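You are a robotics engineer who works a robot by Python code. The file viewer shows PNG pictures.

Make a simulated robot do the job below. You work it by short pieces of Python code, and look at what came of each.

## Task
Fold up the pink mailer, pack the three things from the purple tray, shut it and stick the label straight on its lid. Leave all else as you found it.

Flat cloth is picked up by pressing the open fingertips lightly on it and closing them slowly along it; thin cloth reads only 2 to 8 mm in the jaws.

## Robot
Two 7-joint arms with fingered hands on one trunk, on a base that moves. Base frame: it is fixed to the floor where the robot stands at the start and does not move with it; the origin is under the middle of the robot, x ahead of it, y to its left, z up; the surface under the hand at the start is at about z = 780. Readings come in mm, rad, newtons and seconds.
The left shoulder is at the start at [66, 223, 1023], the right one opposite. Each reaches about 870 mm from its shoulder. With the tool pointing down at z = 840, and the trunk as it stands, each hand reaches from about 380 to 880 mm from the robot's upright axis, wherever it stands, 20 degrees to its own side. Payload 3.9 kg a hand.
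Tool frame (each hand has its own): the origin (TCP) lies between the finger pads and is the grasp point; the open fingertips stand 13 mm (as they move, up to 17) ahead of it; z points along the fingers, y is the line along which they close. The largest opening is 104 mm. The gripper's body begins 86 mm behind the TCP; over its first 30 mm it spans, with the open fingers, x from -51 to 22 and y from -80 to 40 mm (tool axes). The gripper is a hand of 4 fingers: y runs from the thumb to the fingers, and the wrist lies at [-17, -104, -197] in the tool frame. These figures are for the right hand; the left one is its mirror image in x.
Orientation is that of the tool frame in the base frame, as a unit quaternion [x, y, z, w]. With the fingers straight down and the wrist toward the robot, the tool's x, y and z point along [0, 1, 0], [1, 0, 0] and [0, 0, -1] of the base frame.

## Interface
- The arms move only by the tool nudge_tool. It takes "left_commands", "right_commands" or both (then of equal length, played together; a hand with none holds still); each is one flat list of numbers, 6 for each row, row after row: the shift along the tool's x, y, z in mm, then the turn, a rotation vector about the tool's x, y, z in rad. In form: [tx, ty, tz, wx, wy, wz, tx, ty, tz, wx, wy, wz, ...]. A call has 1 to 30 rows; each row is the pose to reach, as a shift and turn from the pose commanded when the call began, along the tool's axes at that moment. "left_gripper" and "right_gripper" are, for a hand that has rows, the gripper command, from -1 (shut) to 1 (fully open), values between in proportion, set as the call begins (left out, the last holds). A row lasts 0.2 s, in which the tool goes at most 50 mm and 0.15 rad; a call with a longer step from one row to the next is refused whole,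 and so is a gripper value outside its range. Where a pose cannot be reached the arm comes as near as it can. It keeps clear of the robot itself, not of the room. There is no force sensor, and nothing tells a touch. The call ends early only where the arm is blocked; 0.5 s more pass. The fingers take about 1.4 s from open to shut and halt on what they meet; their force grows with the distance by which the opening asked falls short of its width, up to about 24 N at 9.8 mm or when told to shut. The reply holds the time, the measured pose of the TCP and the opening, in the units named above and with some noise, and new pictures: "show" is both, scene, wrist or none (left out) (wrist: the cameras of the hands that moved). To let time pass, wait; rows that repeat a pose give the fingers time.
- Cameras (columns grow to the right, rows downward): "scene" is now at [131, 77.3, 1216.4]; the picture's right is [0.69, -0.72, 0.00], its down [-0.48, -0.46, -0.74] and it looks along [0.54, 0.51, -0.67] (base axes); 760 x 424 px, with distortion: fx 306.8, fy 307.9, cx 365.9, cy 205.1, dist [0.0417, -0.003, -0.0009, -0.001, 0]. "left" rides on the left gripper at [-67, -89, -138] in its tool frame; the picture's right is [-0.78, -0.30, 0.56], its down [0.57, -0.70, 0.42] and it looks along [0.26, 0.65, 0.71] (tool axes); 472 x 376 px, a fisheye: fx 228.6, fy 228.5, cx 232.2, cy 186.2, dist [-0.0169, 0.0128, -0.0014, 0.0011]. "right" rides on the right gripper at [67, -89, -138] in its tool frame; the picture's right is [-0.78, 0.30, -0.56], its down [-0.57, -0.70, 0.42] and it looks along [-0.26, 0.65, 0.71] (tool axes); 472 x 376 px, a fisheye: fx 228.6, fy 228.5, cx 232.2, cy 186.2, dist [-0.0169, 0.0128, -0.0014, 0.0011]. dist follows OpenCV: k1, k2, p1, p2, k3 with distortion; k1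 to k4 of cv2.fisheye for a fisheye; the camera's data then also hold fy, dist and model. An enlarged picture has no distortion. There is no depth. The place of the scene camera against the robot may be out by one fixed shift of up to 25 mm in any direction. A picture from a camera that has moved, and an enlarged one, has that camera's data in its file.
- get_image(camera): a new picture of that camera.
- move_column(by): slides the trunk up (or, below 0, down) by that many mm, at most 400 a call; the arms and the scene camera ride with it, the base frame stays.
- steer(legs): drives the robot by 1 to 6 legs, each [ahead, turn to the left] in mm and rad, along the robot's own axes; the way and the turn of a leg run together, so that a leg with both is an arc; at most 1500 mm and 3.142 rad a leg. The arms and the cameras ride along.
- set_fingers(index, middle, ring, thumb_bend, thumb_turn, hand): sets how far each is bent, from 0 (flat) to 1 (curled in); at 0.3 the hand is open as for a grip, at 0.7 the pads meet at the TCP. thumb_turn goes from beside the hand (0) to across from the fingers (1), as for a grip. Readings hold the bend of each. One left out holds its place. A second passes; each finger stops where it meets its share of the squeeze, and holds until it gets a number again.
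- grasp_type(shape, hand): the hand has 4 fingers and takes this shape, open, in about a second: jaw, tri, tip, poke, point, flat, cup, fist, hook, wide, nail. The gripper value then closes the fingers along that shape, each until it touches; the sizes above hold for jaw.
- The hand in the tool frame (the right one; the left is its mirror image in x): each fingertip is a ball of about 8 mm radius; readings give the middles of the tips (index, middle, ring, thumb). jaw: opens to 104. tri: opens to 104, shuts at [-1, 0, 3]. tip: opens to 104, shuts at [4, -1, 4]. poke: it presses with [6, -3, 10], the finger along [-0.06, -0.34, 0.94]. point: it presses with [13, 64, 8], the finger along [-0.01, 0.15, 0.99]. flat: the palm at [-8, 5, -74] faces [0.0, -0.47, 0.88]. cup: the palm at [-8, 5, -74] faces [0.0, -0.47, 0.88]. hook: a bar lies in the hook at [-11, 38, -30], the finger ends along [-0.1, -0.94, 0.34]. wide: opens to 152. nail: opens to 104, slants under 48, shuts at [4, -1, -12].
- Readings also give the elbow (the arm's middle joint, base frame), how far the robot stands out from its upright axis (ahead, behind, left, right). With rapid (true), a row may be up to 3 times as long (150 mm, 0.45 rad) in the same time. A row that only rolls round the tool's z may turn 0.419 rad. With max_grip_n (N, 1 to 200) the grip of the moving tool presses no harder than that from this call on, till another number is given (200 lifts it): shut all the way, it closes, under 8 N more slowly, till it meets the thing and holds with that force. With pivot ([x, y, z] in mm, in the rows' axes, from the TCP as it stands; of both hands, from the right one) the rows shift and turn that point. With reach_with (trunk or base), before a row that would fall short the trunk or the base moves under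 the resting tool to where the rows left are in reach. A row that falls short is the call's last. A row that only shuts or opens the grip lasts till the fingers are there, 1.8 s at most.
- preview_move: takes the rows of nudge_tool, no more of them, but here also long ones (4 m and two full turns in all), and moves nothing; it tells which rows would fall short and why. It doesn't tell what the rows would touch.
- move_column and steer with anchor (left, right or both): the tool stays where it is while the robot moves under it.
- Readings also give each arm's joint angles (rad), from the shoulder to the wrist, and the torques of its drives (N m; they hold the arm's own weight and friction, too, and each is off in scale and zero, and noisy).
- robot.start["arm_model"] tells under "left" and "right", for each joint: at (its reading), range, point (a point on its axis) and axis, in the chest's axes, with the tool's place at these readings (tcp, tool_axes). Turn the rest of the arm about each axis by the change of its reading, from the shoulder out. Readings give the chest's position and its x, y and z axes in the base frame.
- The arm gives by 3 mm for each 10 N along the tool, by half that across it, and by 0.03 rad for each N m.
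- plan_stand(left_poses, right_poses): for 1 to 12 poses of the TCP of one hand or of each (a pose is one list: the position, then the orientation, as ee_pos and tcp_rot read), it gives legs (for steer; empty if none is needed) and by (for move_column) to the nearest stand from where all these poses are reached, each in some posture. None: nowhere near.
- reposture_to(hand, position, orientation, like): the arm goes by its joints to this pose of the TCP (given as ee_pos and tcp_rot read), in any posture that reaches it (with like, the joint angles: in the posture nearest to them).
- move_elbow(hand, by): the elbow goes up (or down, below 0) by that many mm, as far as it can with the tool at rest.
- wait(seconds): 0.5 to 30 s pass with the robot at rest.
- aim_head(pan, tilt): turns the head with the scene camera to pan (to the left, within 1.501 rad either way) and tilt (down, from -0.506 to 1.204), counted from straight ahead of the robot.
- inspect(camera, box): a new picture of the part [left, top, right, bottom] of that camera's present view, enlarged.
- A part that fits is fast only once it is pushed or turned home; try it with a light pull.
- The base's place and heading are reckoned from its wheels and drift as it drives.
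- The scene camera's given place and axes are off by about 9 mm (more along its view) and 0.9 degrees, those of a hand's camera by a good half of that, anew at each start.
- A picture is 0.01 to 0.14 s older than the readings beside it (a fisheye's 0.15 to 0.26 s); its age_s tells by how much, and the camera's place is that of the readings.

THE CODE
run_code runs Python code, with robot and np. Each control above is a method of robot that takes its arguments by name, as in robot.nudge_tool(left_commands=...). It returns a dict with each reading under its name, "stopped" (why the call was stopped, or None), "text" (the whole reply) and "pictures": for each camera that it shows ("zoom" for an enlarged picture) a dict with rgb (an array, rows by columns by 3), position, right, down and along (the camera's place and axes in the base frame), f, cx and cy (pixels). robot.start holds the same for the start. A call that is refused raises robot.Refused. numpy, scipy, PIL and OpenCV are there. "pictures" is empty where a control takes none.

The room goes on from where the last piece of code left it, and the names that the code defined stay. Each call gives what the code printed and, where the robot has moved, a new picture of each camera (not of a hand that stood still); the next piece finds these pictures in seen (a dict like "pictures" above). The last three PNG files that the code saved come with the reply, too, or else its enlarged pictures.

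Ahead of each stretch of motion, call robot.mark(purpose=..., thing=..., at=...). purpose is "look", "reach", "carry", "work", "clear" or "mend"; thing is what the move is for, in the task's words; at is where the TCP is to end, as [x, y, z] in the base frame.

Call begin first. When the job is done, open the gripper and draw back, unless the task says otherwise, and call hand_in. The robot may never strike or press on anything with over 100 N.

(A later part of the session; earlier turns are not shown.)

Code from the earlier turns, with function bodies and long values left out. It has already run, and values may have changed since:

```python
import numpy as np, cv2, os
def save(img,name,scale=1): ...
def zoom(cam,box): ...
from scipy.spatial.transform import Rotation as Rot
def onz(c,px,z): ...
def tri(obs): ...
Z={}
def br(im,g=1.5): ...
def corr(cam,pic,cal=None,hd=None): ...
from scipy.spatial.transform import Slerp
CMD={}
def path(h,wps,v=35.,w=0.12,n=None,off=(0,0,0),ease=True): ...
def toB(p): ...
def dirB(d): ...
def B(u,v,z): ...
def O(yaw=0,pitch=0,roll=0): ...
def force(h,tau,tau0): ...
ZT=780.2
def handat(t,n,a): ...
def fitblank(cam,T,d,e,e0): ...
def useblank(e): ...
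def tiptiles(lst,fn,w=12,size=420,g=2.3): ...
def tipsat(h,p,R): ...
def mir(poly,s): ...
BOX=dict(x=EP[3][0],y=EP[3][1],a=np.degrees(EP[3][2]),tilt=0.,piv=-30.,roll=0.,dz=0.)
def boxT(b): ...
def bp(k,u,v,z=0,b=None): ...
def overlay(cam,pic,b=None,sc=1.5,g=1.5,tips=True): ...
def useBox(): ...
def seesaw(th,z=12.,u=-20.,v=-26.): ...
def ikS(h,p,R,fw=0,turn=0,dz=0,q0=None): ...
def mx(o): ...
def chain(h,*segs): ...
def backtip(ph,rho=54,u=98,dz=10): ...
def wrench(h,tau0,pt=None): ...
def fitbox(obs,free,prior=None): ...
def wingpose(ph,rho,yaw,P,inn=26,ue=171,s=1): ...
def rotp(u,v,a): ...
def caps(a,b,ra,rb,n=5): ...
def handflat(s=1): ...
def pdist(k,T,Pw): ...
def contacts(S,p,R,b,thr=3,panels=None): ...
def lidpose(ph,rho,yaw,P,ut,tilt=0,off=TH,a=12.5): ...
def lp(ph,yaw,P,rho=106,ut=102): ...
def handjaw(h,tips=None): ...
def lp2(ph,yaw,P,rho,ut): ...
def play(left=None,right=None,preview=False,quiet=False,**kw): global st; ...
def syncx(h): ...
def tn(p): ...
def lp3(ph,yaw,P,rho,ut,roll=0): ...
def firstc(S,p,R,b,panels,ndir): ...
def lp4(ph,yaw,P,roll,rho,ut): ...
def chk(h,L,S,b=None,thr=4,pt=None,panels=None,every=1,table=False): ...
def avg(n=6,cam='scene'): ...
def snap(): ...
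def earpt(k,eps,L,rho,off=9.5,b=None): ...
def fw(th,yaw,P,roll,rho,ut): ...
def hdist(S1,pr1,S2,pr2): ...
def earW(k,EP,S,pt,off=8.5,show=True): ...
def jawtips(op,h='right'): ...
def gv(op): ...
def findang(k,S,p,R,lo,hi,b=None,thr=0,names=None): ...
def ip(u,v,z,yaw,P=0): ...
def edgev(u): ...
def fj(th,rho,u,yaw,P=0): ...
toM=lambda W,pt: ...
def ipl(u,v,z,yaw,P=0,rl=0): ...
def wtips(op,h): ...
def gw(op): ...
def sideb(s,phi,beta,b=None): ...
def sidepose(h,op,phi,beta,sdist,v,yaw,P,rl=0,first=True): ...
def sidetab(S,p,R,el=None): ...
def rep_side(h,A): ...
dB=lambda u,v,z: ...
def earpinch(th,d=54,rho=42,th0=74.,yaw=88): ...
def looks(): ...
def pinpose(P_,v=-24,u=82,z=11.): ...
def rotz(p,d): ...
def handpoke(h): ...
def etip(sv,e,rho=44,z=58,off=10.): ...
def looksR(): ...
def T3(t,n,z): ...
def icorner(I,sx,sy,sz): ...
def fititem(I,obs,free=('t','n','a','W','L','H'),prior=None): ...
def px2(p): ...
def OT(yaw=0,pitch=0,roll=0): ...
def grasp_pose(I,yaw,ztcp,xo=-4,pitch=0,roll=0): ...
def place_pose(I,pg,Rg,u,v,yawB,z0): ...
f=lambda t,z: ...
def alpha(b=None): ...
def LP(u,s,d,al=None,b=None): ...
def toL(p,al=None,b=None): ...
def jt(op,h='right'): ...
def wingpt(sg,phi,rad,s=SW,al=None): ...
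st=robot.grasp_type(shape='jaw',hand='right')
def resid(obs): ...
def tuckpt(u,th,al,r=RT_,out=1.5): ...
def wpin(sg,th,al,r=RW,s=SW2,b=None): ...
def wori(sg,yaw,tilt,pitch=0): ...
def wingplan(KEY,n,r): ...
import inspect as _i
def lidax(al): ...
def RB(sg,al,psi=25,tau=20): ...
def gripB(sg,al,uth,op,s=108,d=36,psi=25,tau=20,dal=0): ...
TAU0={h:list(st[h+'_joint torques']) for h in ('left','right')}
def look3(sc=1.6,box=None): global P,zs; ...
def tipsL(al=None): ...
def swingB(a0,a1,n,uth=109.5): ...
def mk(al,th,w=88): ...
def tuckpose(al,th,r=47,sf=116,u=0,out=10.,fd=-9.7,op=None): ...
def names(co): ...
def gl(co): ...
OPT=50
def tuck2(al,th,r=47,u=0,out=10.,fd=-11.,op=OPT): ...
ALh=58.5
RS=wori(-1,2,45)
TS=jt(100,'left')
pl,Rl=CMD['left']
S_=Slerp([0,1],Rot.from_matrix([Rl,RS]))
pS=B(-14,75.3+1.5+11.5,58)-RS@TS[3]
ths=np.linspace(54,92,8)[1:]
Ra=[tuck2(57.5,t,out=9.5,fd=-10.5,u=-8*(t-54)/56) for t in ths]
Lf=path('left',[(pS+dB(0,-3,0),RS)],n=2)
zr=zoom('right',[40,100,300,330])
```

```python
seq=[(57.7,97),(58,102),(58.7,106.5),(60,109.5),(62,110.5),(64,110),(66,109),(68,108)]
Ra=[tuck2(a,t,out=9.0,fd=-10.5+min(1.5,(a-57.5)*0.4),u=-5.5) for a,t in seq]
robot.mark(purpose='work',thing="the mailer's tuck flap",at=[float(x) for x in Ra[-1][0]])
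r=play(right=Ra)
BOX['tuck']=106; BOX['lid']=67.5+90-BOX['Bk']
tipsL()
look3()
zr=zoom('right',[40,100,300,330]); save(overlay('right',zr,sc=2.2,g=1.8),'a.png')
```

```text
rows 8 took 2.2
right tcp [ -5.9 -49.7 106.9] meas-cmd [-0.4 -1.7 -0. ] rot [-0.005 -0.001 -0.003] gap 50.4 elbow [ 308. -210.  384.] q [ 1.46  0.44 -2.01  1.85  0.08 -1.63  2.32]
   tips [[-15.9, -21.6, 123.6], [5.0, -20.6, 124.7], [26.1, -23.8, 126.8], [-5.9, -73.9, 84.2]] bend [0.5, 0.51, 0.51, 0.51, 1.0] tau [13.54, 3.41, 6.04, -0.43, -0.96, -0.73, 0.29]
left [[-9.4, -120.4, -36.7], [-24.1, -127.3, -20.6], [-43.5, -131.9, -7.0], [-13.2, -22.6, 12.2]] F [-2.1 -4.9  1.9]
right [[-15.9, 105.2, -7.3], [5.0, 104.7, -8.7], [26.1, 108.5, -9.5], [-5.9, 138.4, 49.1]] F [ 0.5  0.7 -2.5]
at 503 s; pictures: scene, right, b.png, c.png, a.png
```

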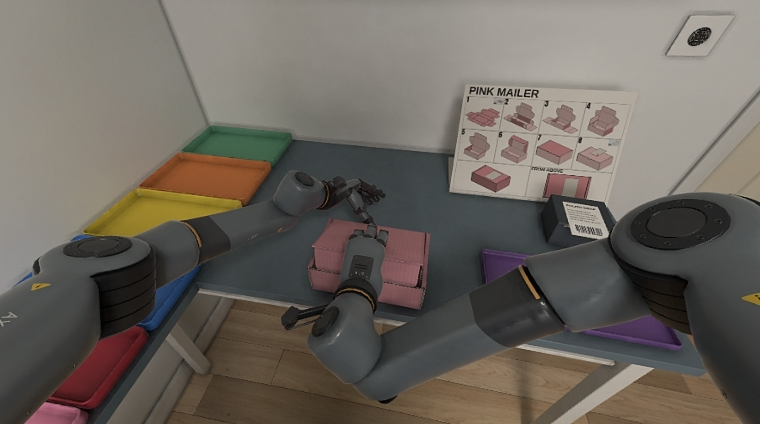

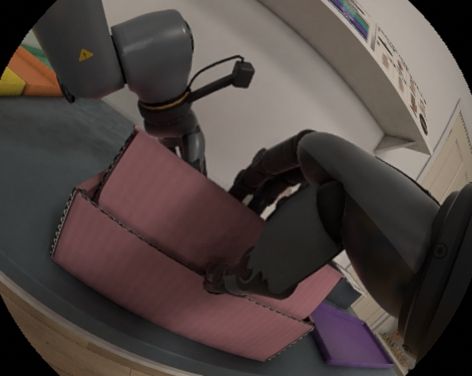

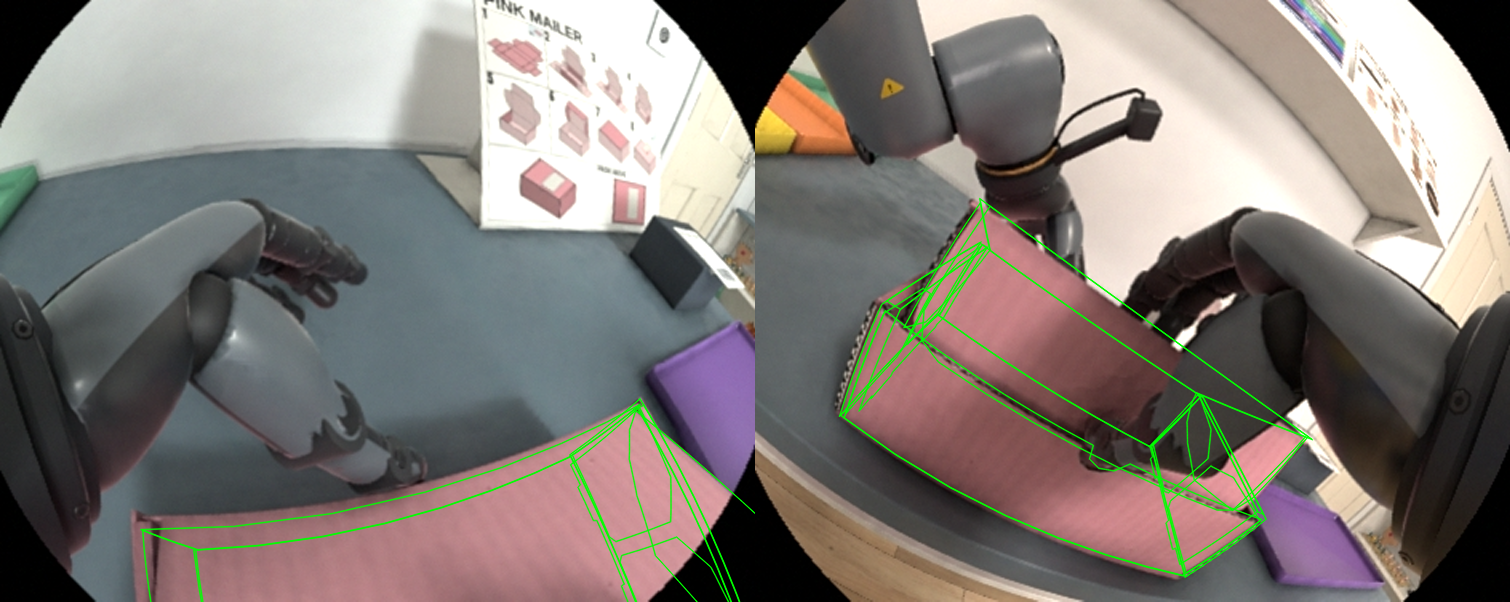

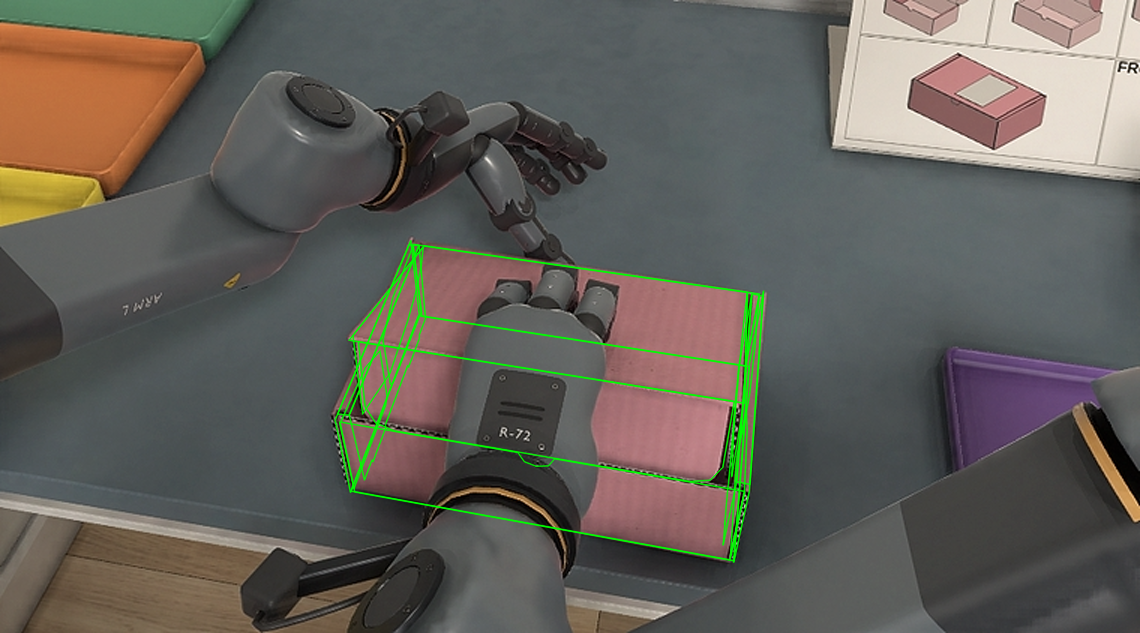

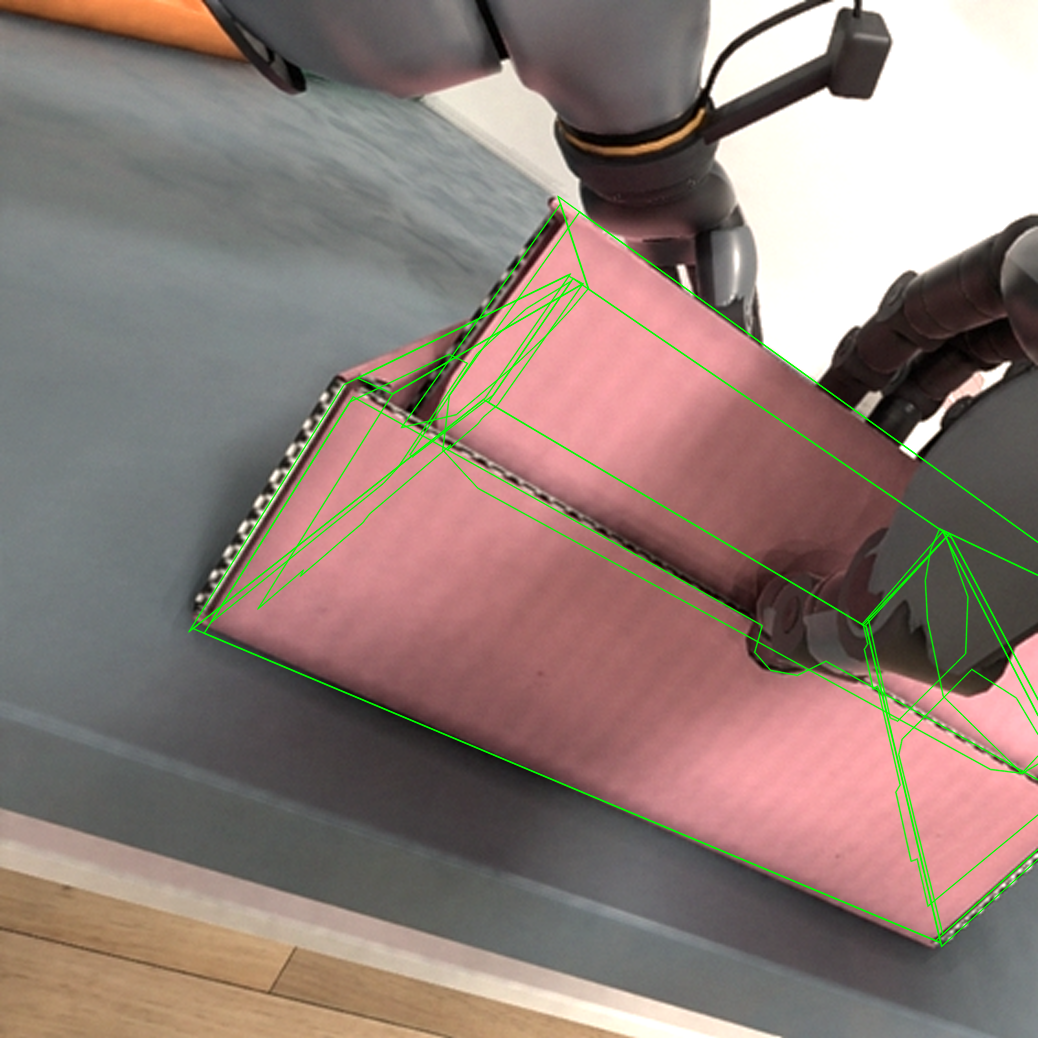

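```python
def pressp(al,pit,s,fd=-8.5,u=5.5):
    R=O(0,pit); return (LP(u,s,fd,al)-R@jt(OPT)[1],R)
pr,Rr=CMD['right']; print(toL(pr+Rr@jt(OPT)[1],68),np.degrees(np.arcsin(dirB(Rr[:,2])[1])))
s0=toL(pr+Rr@jt(OPT)[1],68)[1]; pit0=-np.degrees(np.arcsin(dirB(Rr[:,2])[1]))
seq=[(68.3,pit0+6,s0),(69.5,pit0+13,s0+1),(72,pit0+20,s0+2),(75.5,pit0+27,s0+4),(79.5,pit0+34,s0+6),(83.5,pit0+40,s0+8),(87,pit0+44,s0+9),(89.5,pit0+46,s0+10),(91,pit0+47,s0+10)]
Ra=[pressp(*x) for x in seq]
for x,(p,R) in zip(seq,Ra):
    print(np.round(x,1),np.round(toB(p+R@jt(OPT)[3])),{k:v[0] for k,v in contacts(handjaw('right',jt(OPT)),p,R,mk(x[0],np.interp(x[0],[68,91],[98,86])),6).items()},round(hdist(handjaw('right',jt(OPT)),(p,R),handjaw('left',TS),CMD['left']),1) if False else '')
play(right=Ra,preview=True)
```

```text
[  5.5   102.654  -9.   ] 37.62171978080749
[ 68.3 -31.6 102.7] [ -5. -77.  89.] {('index', 'lid'): -2.7, ('middle', 'lid'): -3.0, ('ring', 'lid'): -0.6, ('thumb', 'tuck'): -6.5, ('thumb', 'F'): 5.6} 
[ 69.5 -24.6 103.7] [ -6. -83.  95.] {('index', 'lid'): -2.7, ('middle', 'lid'): -3.0, ('ring', 'lid'): -0.2, ('thumb', 'tuck'): 0.2} 
[ 72.  -17.6 104.7] [ -5. -88.  99.] {('index', 'lid'): -2.6, ('middle', 'lid'): -3.0, ('ring', 'lid'): 0.3} 
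[ 75.5 -10.6 106.7] [ -5. -94. 101.] {('index', 'lid'): -2.6, ('middle', 'lid'): -3.0, ('ring', 'lid'): 0.6} 
[ 79.5  -3.6 108.7] [ -5. -99. 102.] {('index', 'lid'): -2.5, ('middle', 'lid'): -3.0, ('ring', 'lid'): 0.9} 
[ 83.5   2.4 110.7] [  -5. -103.  102.] {('index', 'lid'): -2.5, ('middle', 'lid'): -3.0, ('ring', 'lid'): 1.0} 
[ 87.    6.4 111.7] [  -6. -104.  100.] {('index', 'lid'): -2.5, ('middle', 'lid'): -3.0, ('ring', 'lid'): 1.0} 
[ 89.5   8.4 112.7] [  -6. -105.   98.] {('index', 'lid'): -2.5, ('middle', 'lid'): -3.0, ('ring', 'lid'): 1.0} 
[ 91.    9.4 112.7] [  -6. -105.   96.] {('index', 'lid'): -2.5, ('middle', 'lid'): -3.0, ('ring', 'lid'): 0.9} 
9 rows; every row is in reach
at 503 s; pictures: scene
```

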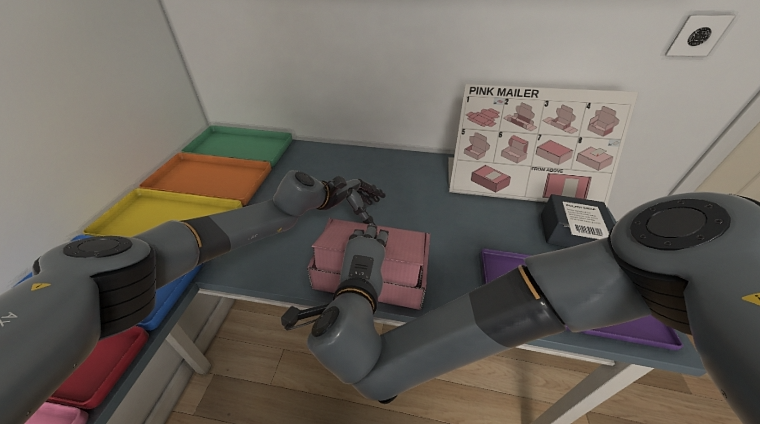

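```python
seq=[(68.3,pit0+6,s0),(69.5,pit0+13,s0+1),(72,pit0+19,s0+2),(75.5,pit0+24,s0+4),(79.5,pit0+28,s0+6),(83.5,pit0+32,s0+8),(87,pit0+35,s0+9),(89.5,pit0+37,s0+10),(91,pit0+37.6,s0+10)]
Ra=[pressp(*x) for x in seq]
robot.mark(purpose='work',thing="the mailer's lid",at=[float(x) for x in Ra[-1][0]])
r=play(right=Ra)
BOX['tuck']=87; BOX['lid']=90+90-BOX['Bk']
tipsL()
look3()
zr=zoom('right',[20,120,280,350]); save(br(zr['rgb'],1.8),'a.png',2.2)
```

```text
rows 9 took 5.8
right tcp [ -5.7 -72.9  88.5] meas-cmd [-0.2  0.1  0.7] rot [ 0.004 -0.002 -0.001] gap 48.9 elbow [ 340. -210.  409.] q [ 1.47  0.58 -1.74  1.9   0.72 -1.3   1.95]
   tips [[-15.4, -40.8, 84.4], [6.1, -41.6, 85.5], [26.3, -40.1, 88.7], [-4.5, -106.8, 85.2]] bend [0.51, 0.53, 0.51, 0.5, 1.0] tau [12.84, 2.9, 6.33, 0.27, -0.95, 0.02, 0.24]
left [[-9.6, -125.6, 12.5], [-24.2, -125.7, 29.9], [-43.6, -124.7, 44.3], [-14.6, -9.0, 20.1]] F [-1.6 -3.   1.9]
right [[-15.4, 113.6, -7.8], [6.1, 114.4, -9.0], [26.3, 112.9, -12.1], [-4.5, 179.6, -8.6]] F [-1.1  0.1 -4. ]
at 506 s; pictures: scene, right, b.png, c.png, a.png
```

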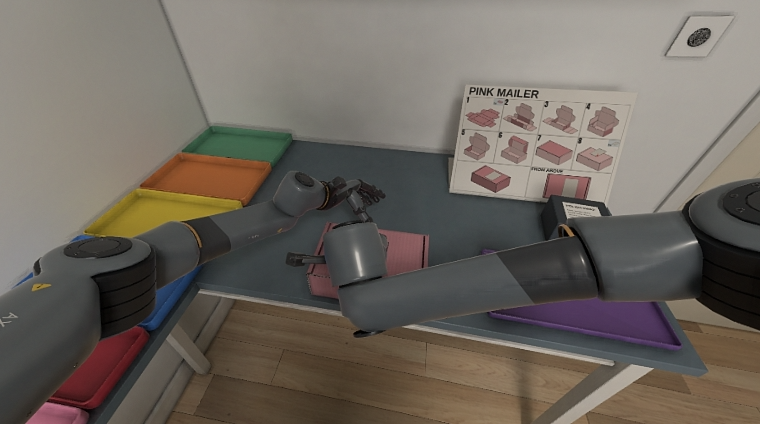

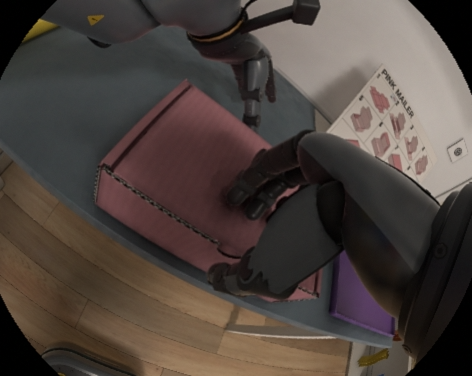

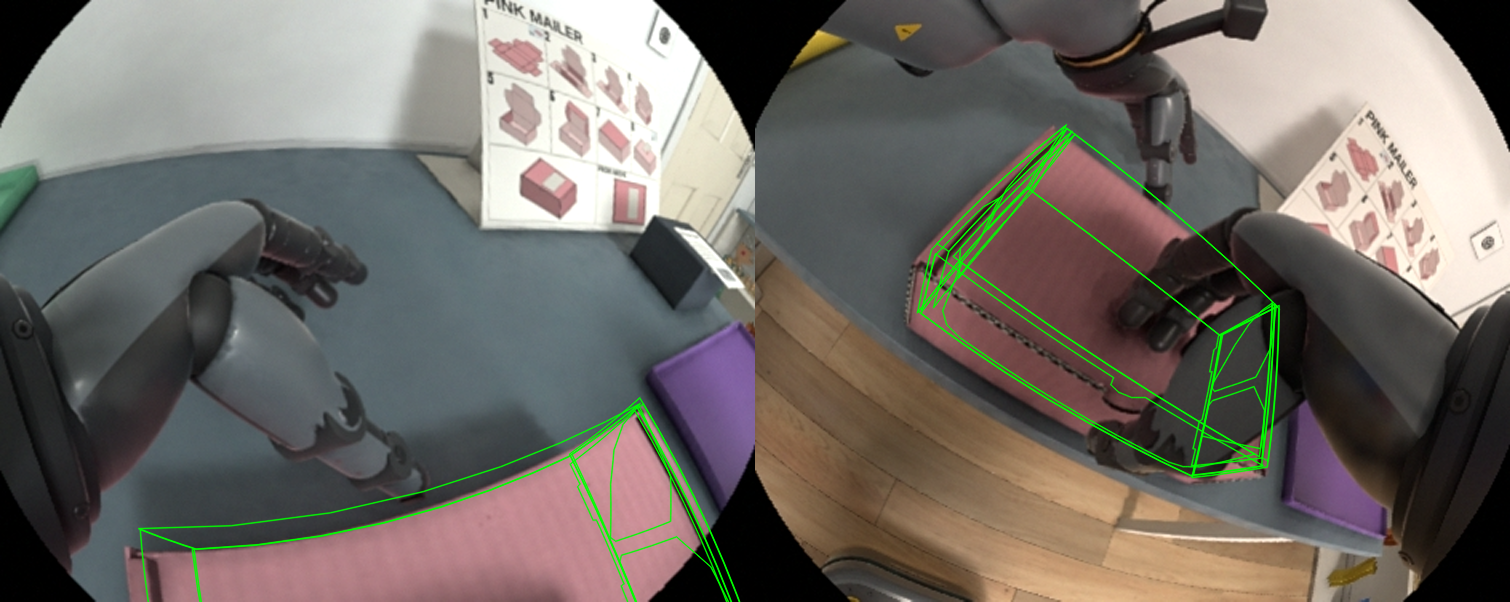

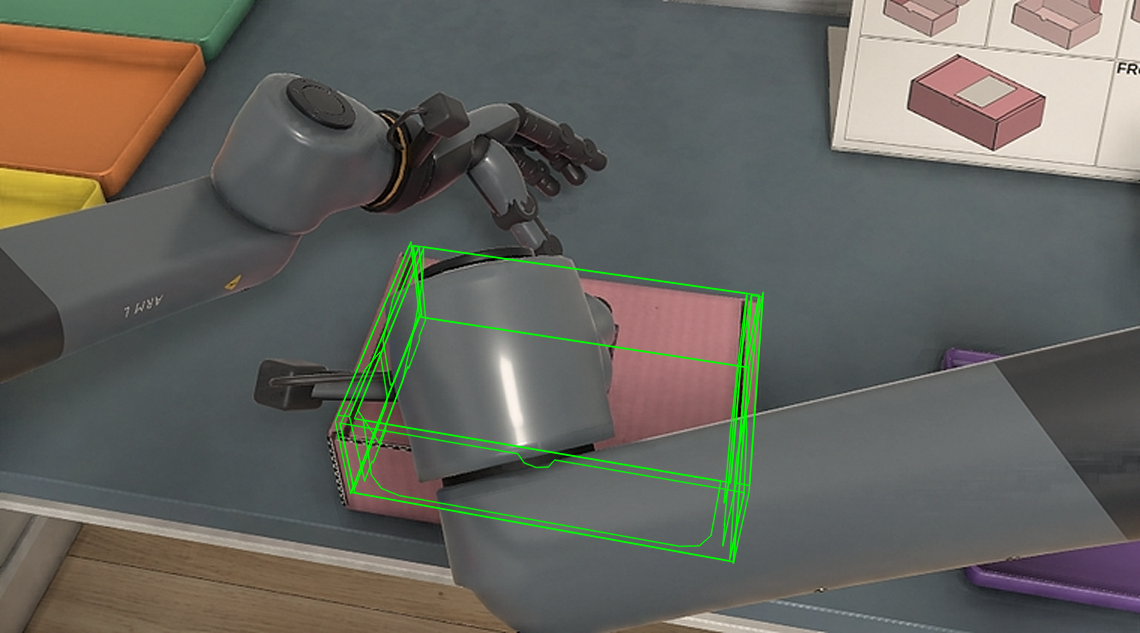

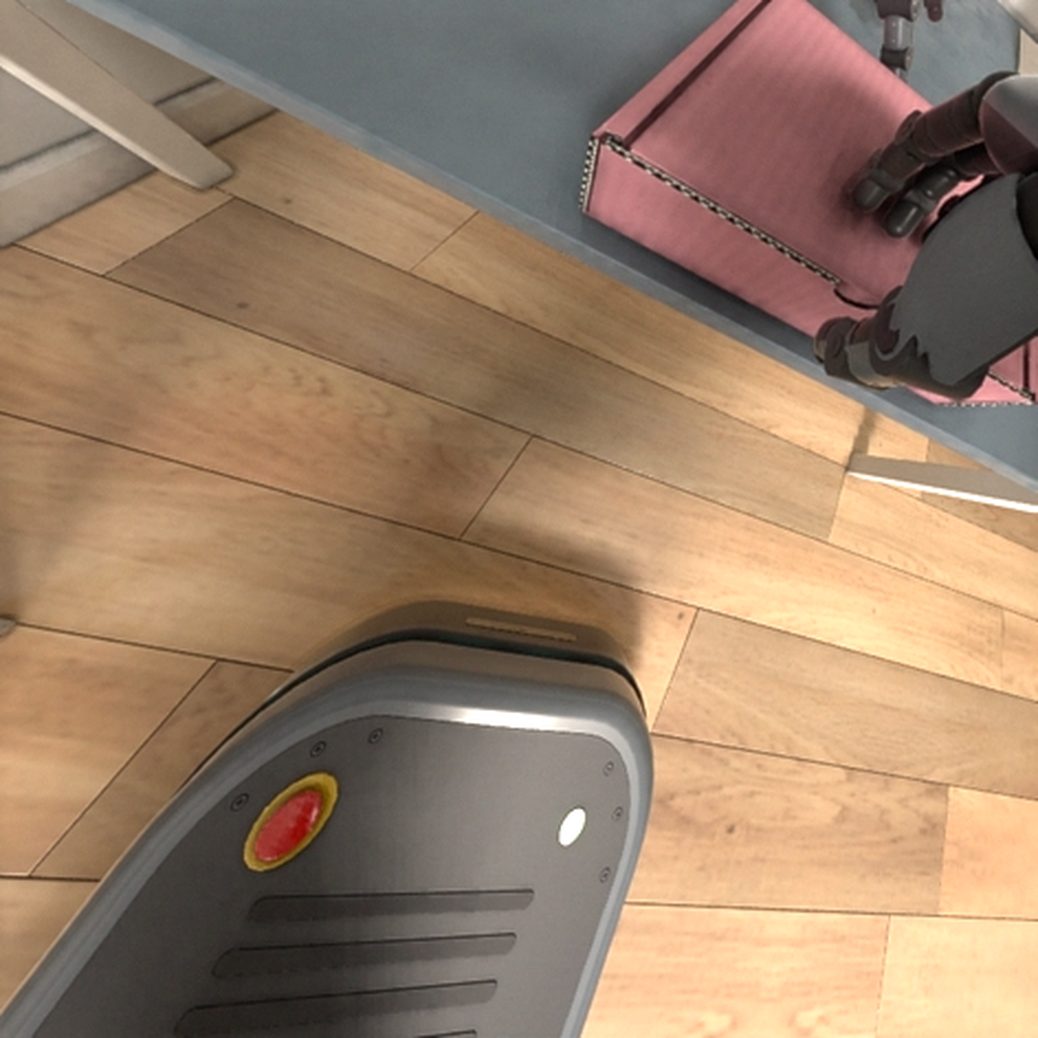

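```python
z=zoom('scene',[560,120,640,175]); save(br(z['rgb'],1.1),'a.png',2)
save(np.hstack([br(Z['lb1']['rgb'],1.3),br(Z['lb3']['rgb'],1.3)]),'b.png',1.7)
save(br(Z['lb4']['rgb'],1.3),'c.png',2)
```

```text
at 506 s; pictures: a.png, b.png, c.png
```

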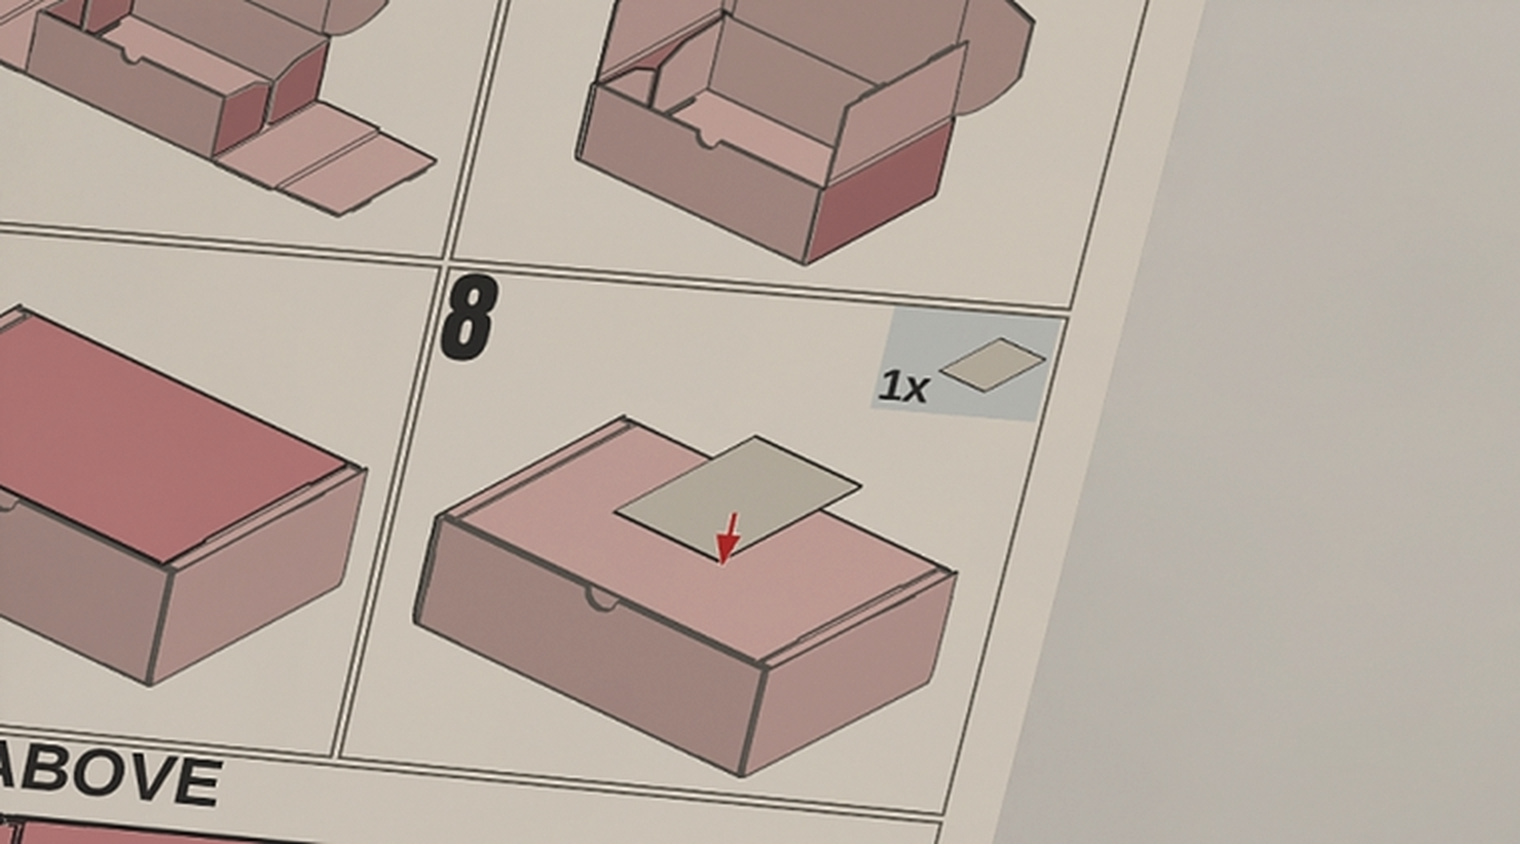

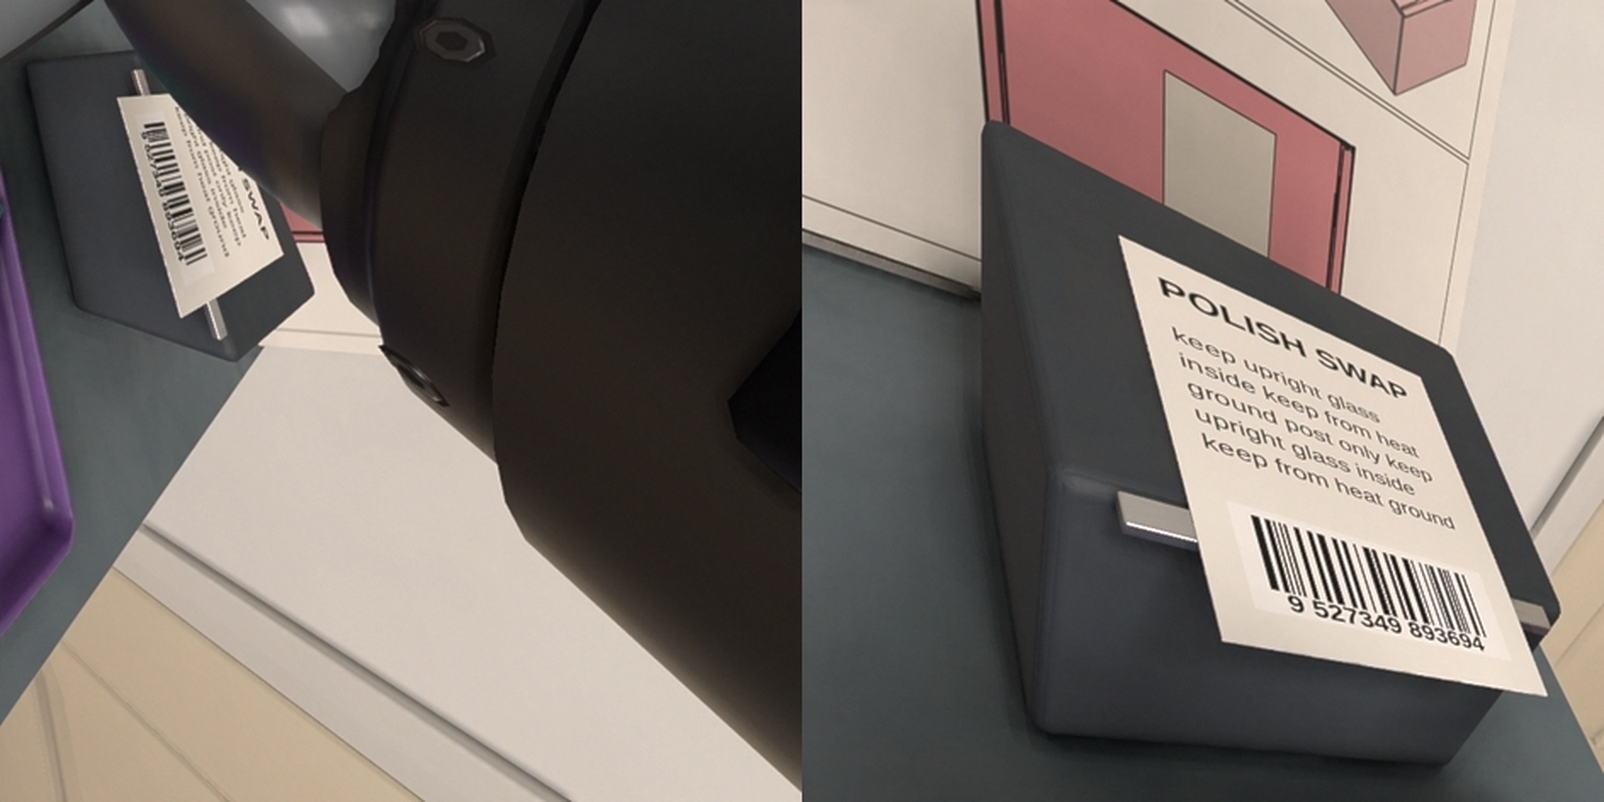

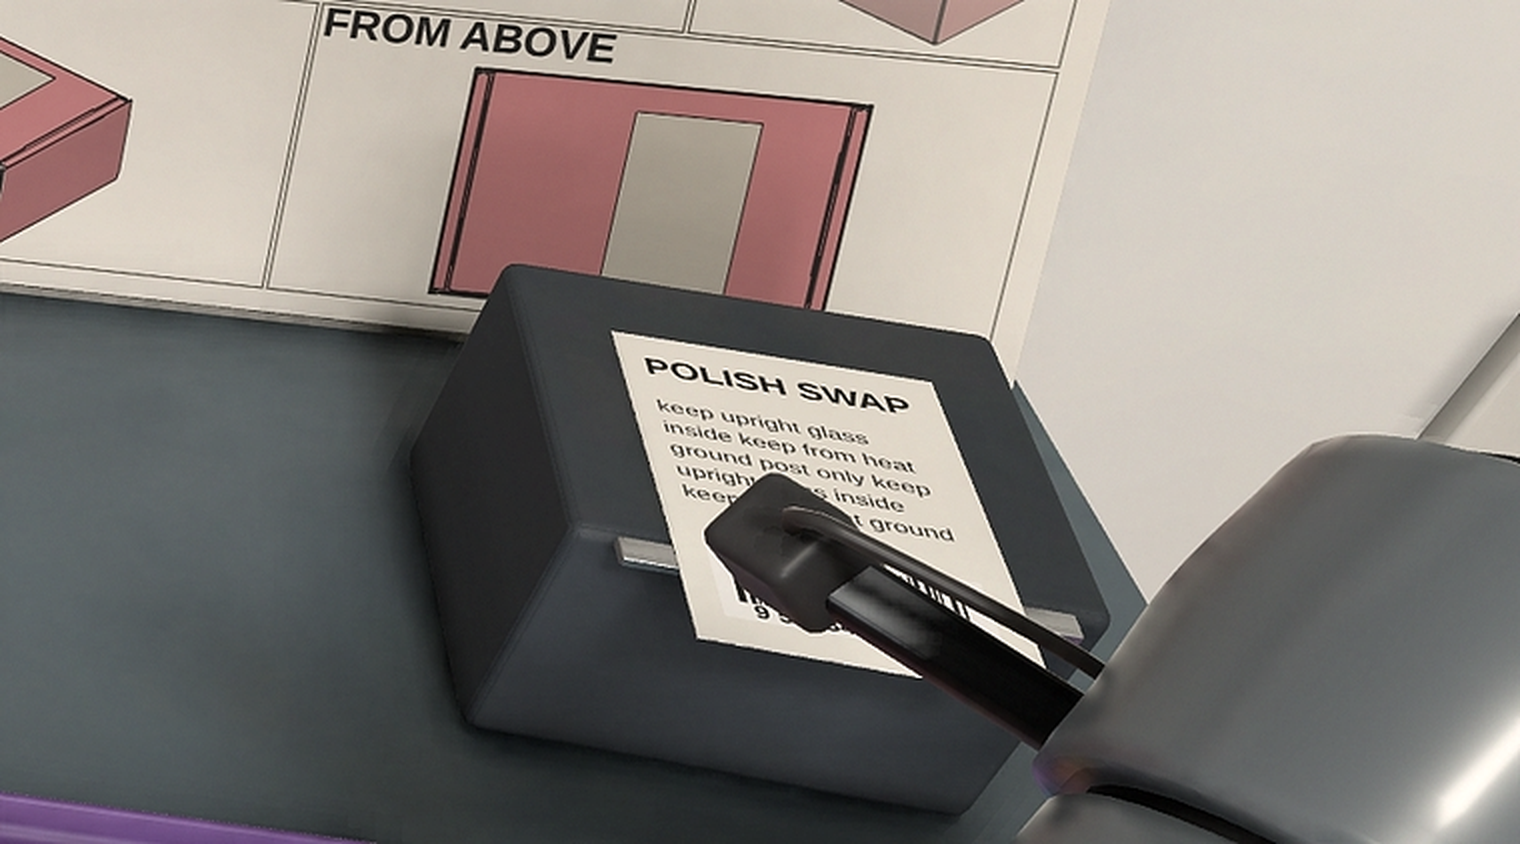

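```python
pr,Rr=CMD['right']
robot.mark(purpose='work',thing="the mailer's lid",at=[float(x) for x in pr+dB(0,0,-3.5)])
play(right=[(pr+dB(0,0,-3.5),Rr)],quiet=True); tipsL()
robot.mark(purpose='clear',thing="the mailer's lid",at=[float(x) for x in pr+dB(4,0,35)])
r=play(right=[(pr+dB(0,0,0),Rr),(pr+dB(0,0,6),Rr),(pr+dB(1,0,18),Rr),(pr+dB(4,0,35),Rr)])
look3()
zr=zoom('right',[90,90,330,320]); save(br(zr['rgb'],1.8),'a.png',2.2)
```

```text
left [[-9.1, -125.4, 12.6], [-23.8, -125.6, 30.1], [-43.2, -124.7, 44.5], [-14.5, -8.8, 20.3]] F [-1.7 -4.2  3. ]
right [[-16.6, 114.2, -4.8], [4.5, 113.2, -5.0], [25.2, 113.6, -9.2], [-5.7, 180.2, -5.5]] F [-1.8 -0.1 -3.8]
rows 4 took 1.2
right tcp [ -1.4 -73.1 123.2] meas-cmd [ 0.1 -0.   0.4] rot [ 0.004 -0.002 -0.001] gap 50.1 elbow [ 347. -214.  420.] q [ 1.52  0.64 -1.7   1.96  0.78 -1.32  1.92]
   tips [[-11.2, -41.0, 119.1], [9.9, -40.0, 119.3], [30.6, -40.3, 123.4], [-0.2, -107.0, 119.9]] bend [0.51, 0.51, 0.51, 0.5, 1.0] tau [15.11, 3.41, 8.03, -0.23, -1.3, -0.24, 0.21]
at 507 s; pictures: scene, right, b.png, c.png, a.png
```

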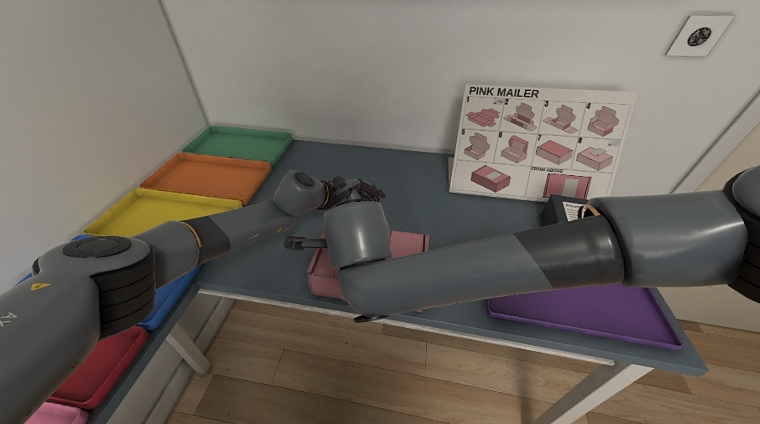

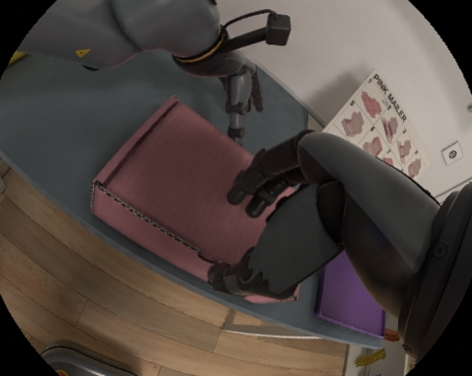

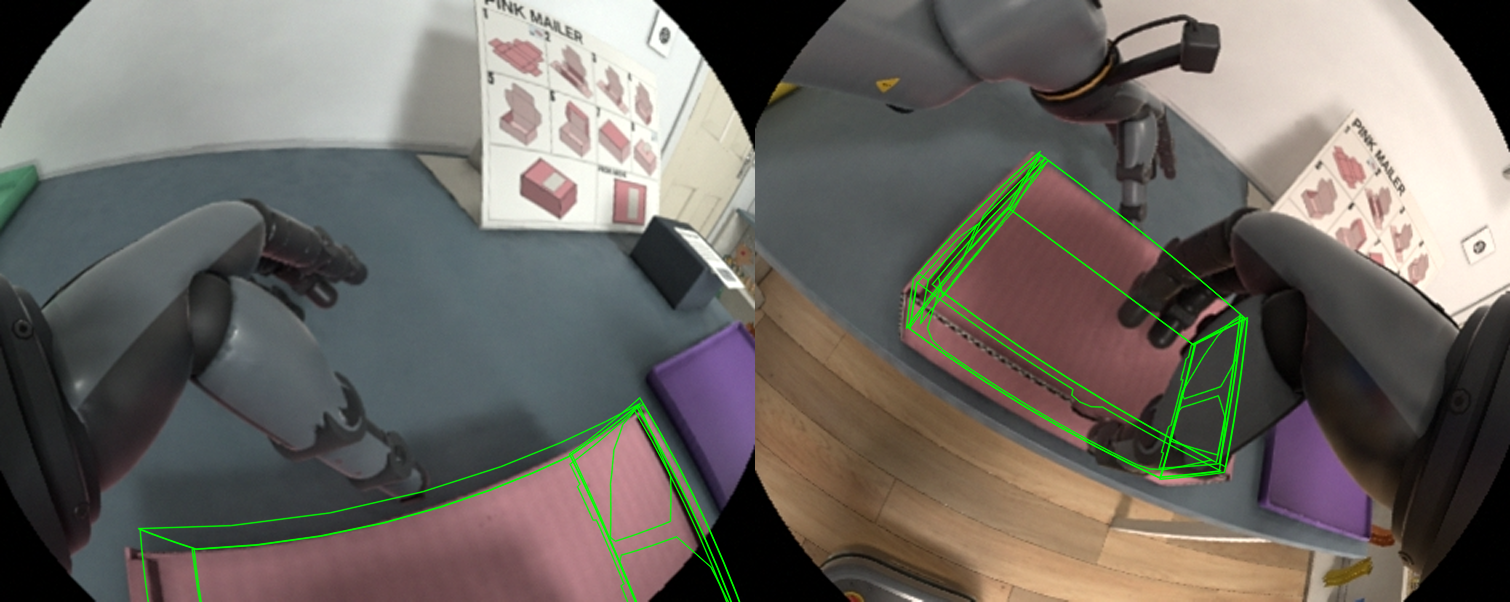

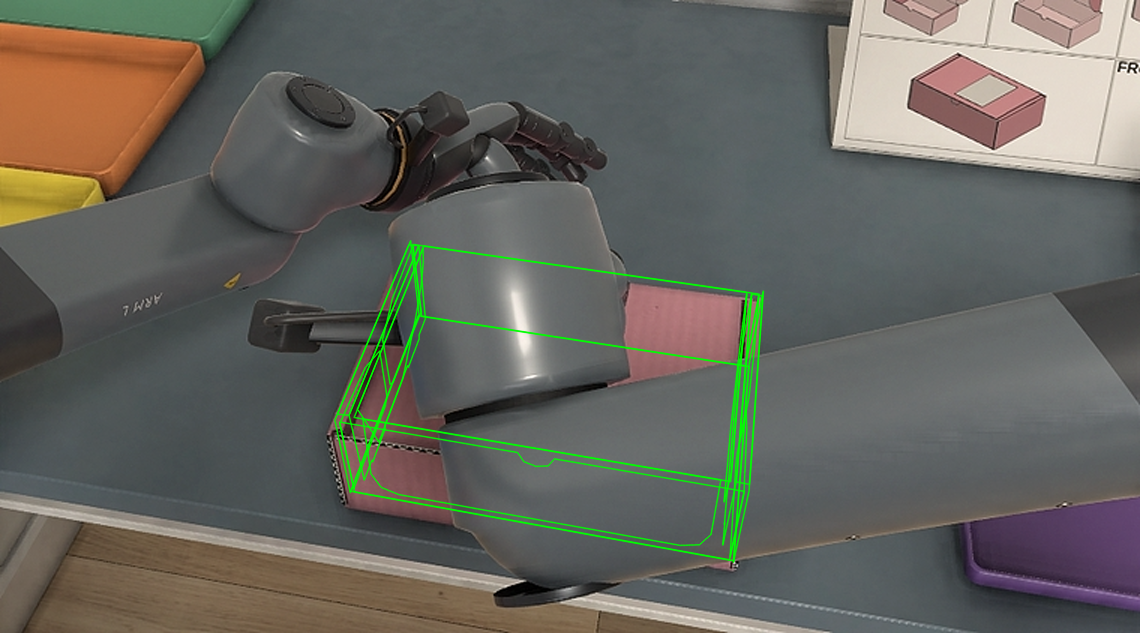

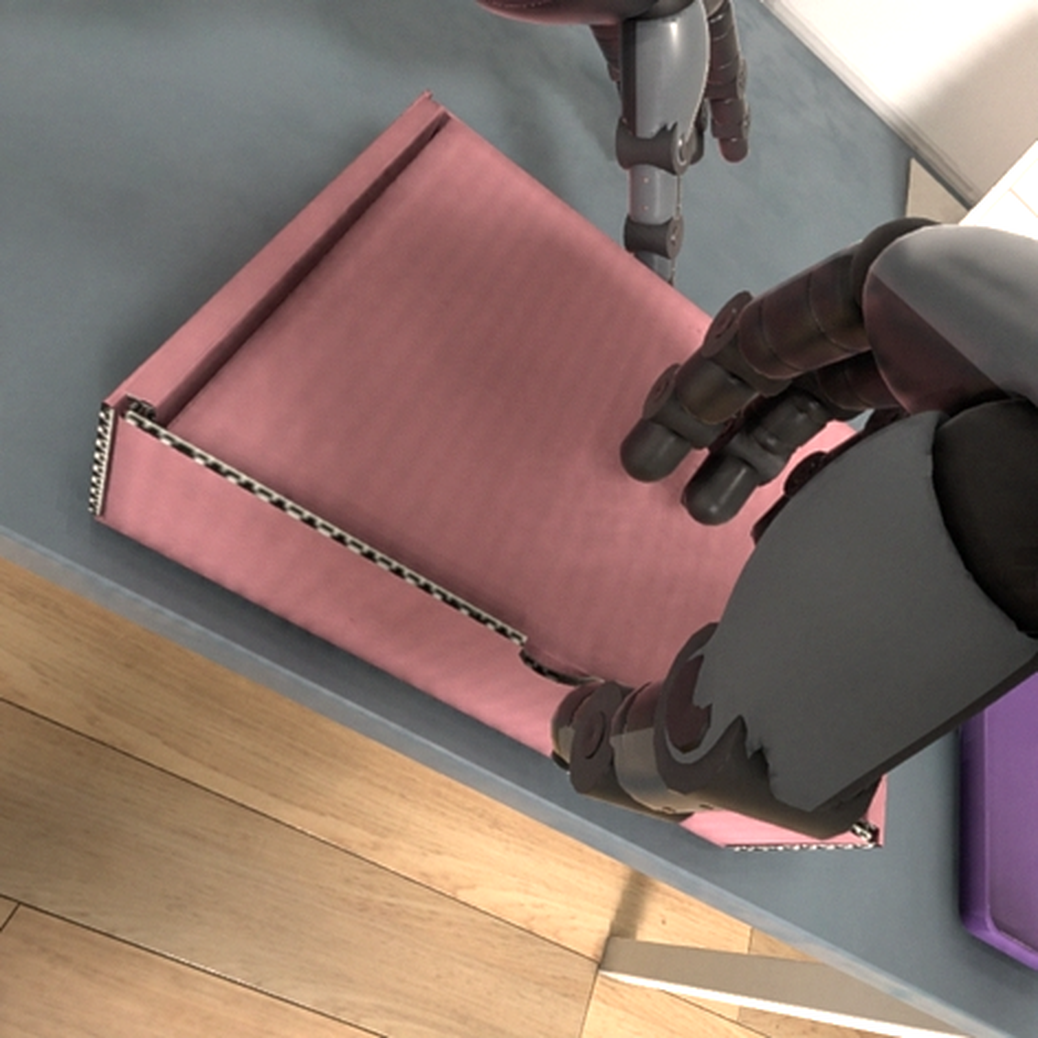

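```python
Z['lb5']=zoom('left',[388,125,472,205]); save(br(Z['lb5']['rgb'],1.5),'a.png',2)
for k,cam in [('lb1','right'),('lb3','right'),('lb4','scene'),('lb2','scene')]:
    print(k,np.round(tn(Z[k]['position'])),round(Z[k]['position'][2]-ZT),Z[k]['rgb'].shape)
save(br(Z['lb1']['rgb'],1.3),'b.png',2); save(br(Z['lb2']['rgb'],1.3),'c.png',2)
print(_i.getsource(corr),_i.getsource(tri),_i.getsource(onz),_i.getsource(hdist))
```

```text
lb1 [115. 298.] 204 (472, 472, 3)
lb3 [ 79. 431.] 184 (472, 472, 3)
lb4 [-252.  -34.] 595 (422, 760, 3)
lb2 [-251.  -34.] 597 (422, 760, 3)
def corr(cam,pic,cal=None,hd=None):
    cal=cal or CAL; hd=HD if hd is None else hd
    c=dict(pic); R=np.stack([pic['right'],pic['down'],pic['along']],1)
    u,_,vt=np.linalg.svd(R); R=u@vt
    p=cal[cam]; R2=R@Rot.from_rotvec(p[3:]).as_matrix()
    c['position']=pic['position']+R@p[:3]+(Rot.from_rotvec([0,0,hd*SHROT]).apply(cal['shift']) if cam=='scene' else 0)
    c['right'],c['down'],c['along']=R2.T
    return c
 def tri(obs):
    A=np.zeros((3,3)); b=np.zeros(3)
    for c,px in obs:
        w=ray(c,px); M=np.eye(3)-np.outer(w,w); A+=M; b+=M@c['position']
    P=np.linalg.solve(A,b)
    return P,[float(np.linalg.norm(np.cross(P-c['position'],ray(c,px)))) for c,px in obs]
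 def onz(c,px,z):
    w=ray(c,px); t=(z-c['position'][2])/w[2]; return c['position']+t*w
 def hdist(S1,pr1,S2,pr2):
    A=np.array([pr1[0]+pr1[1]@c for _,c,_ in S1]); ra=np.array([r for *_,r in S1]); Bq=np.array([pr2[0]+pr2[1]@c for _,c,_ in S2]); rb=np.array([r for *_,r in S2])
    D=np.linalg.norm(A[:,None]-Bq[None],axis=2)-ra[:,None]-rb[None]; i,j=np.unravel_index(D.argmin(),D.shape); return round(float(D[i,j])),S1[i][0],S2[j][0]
at 507 s; pictures: a.png, b.png, c.png
```

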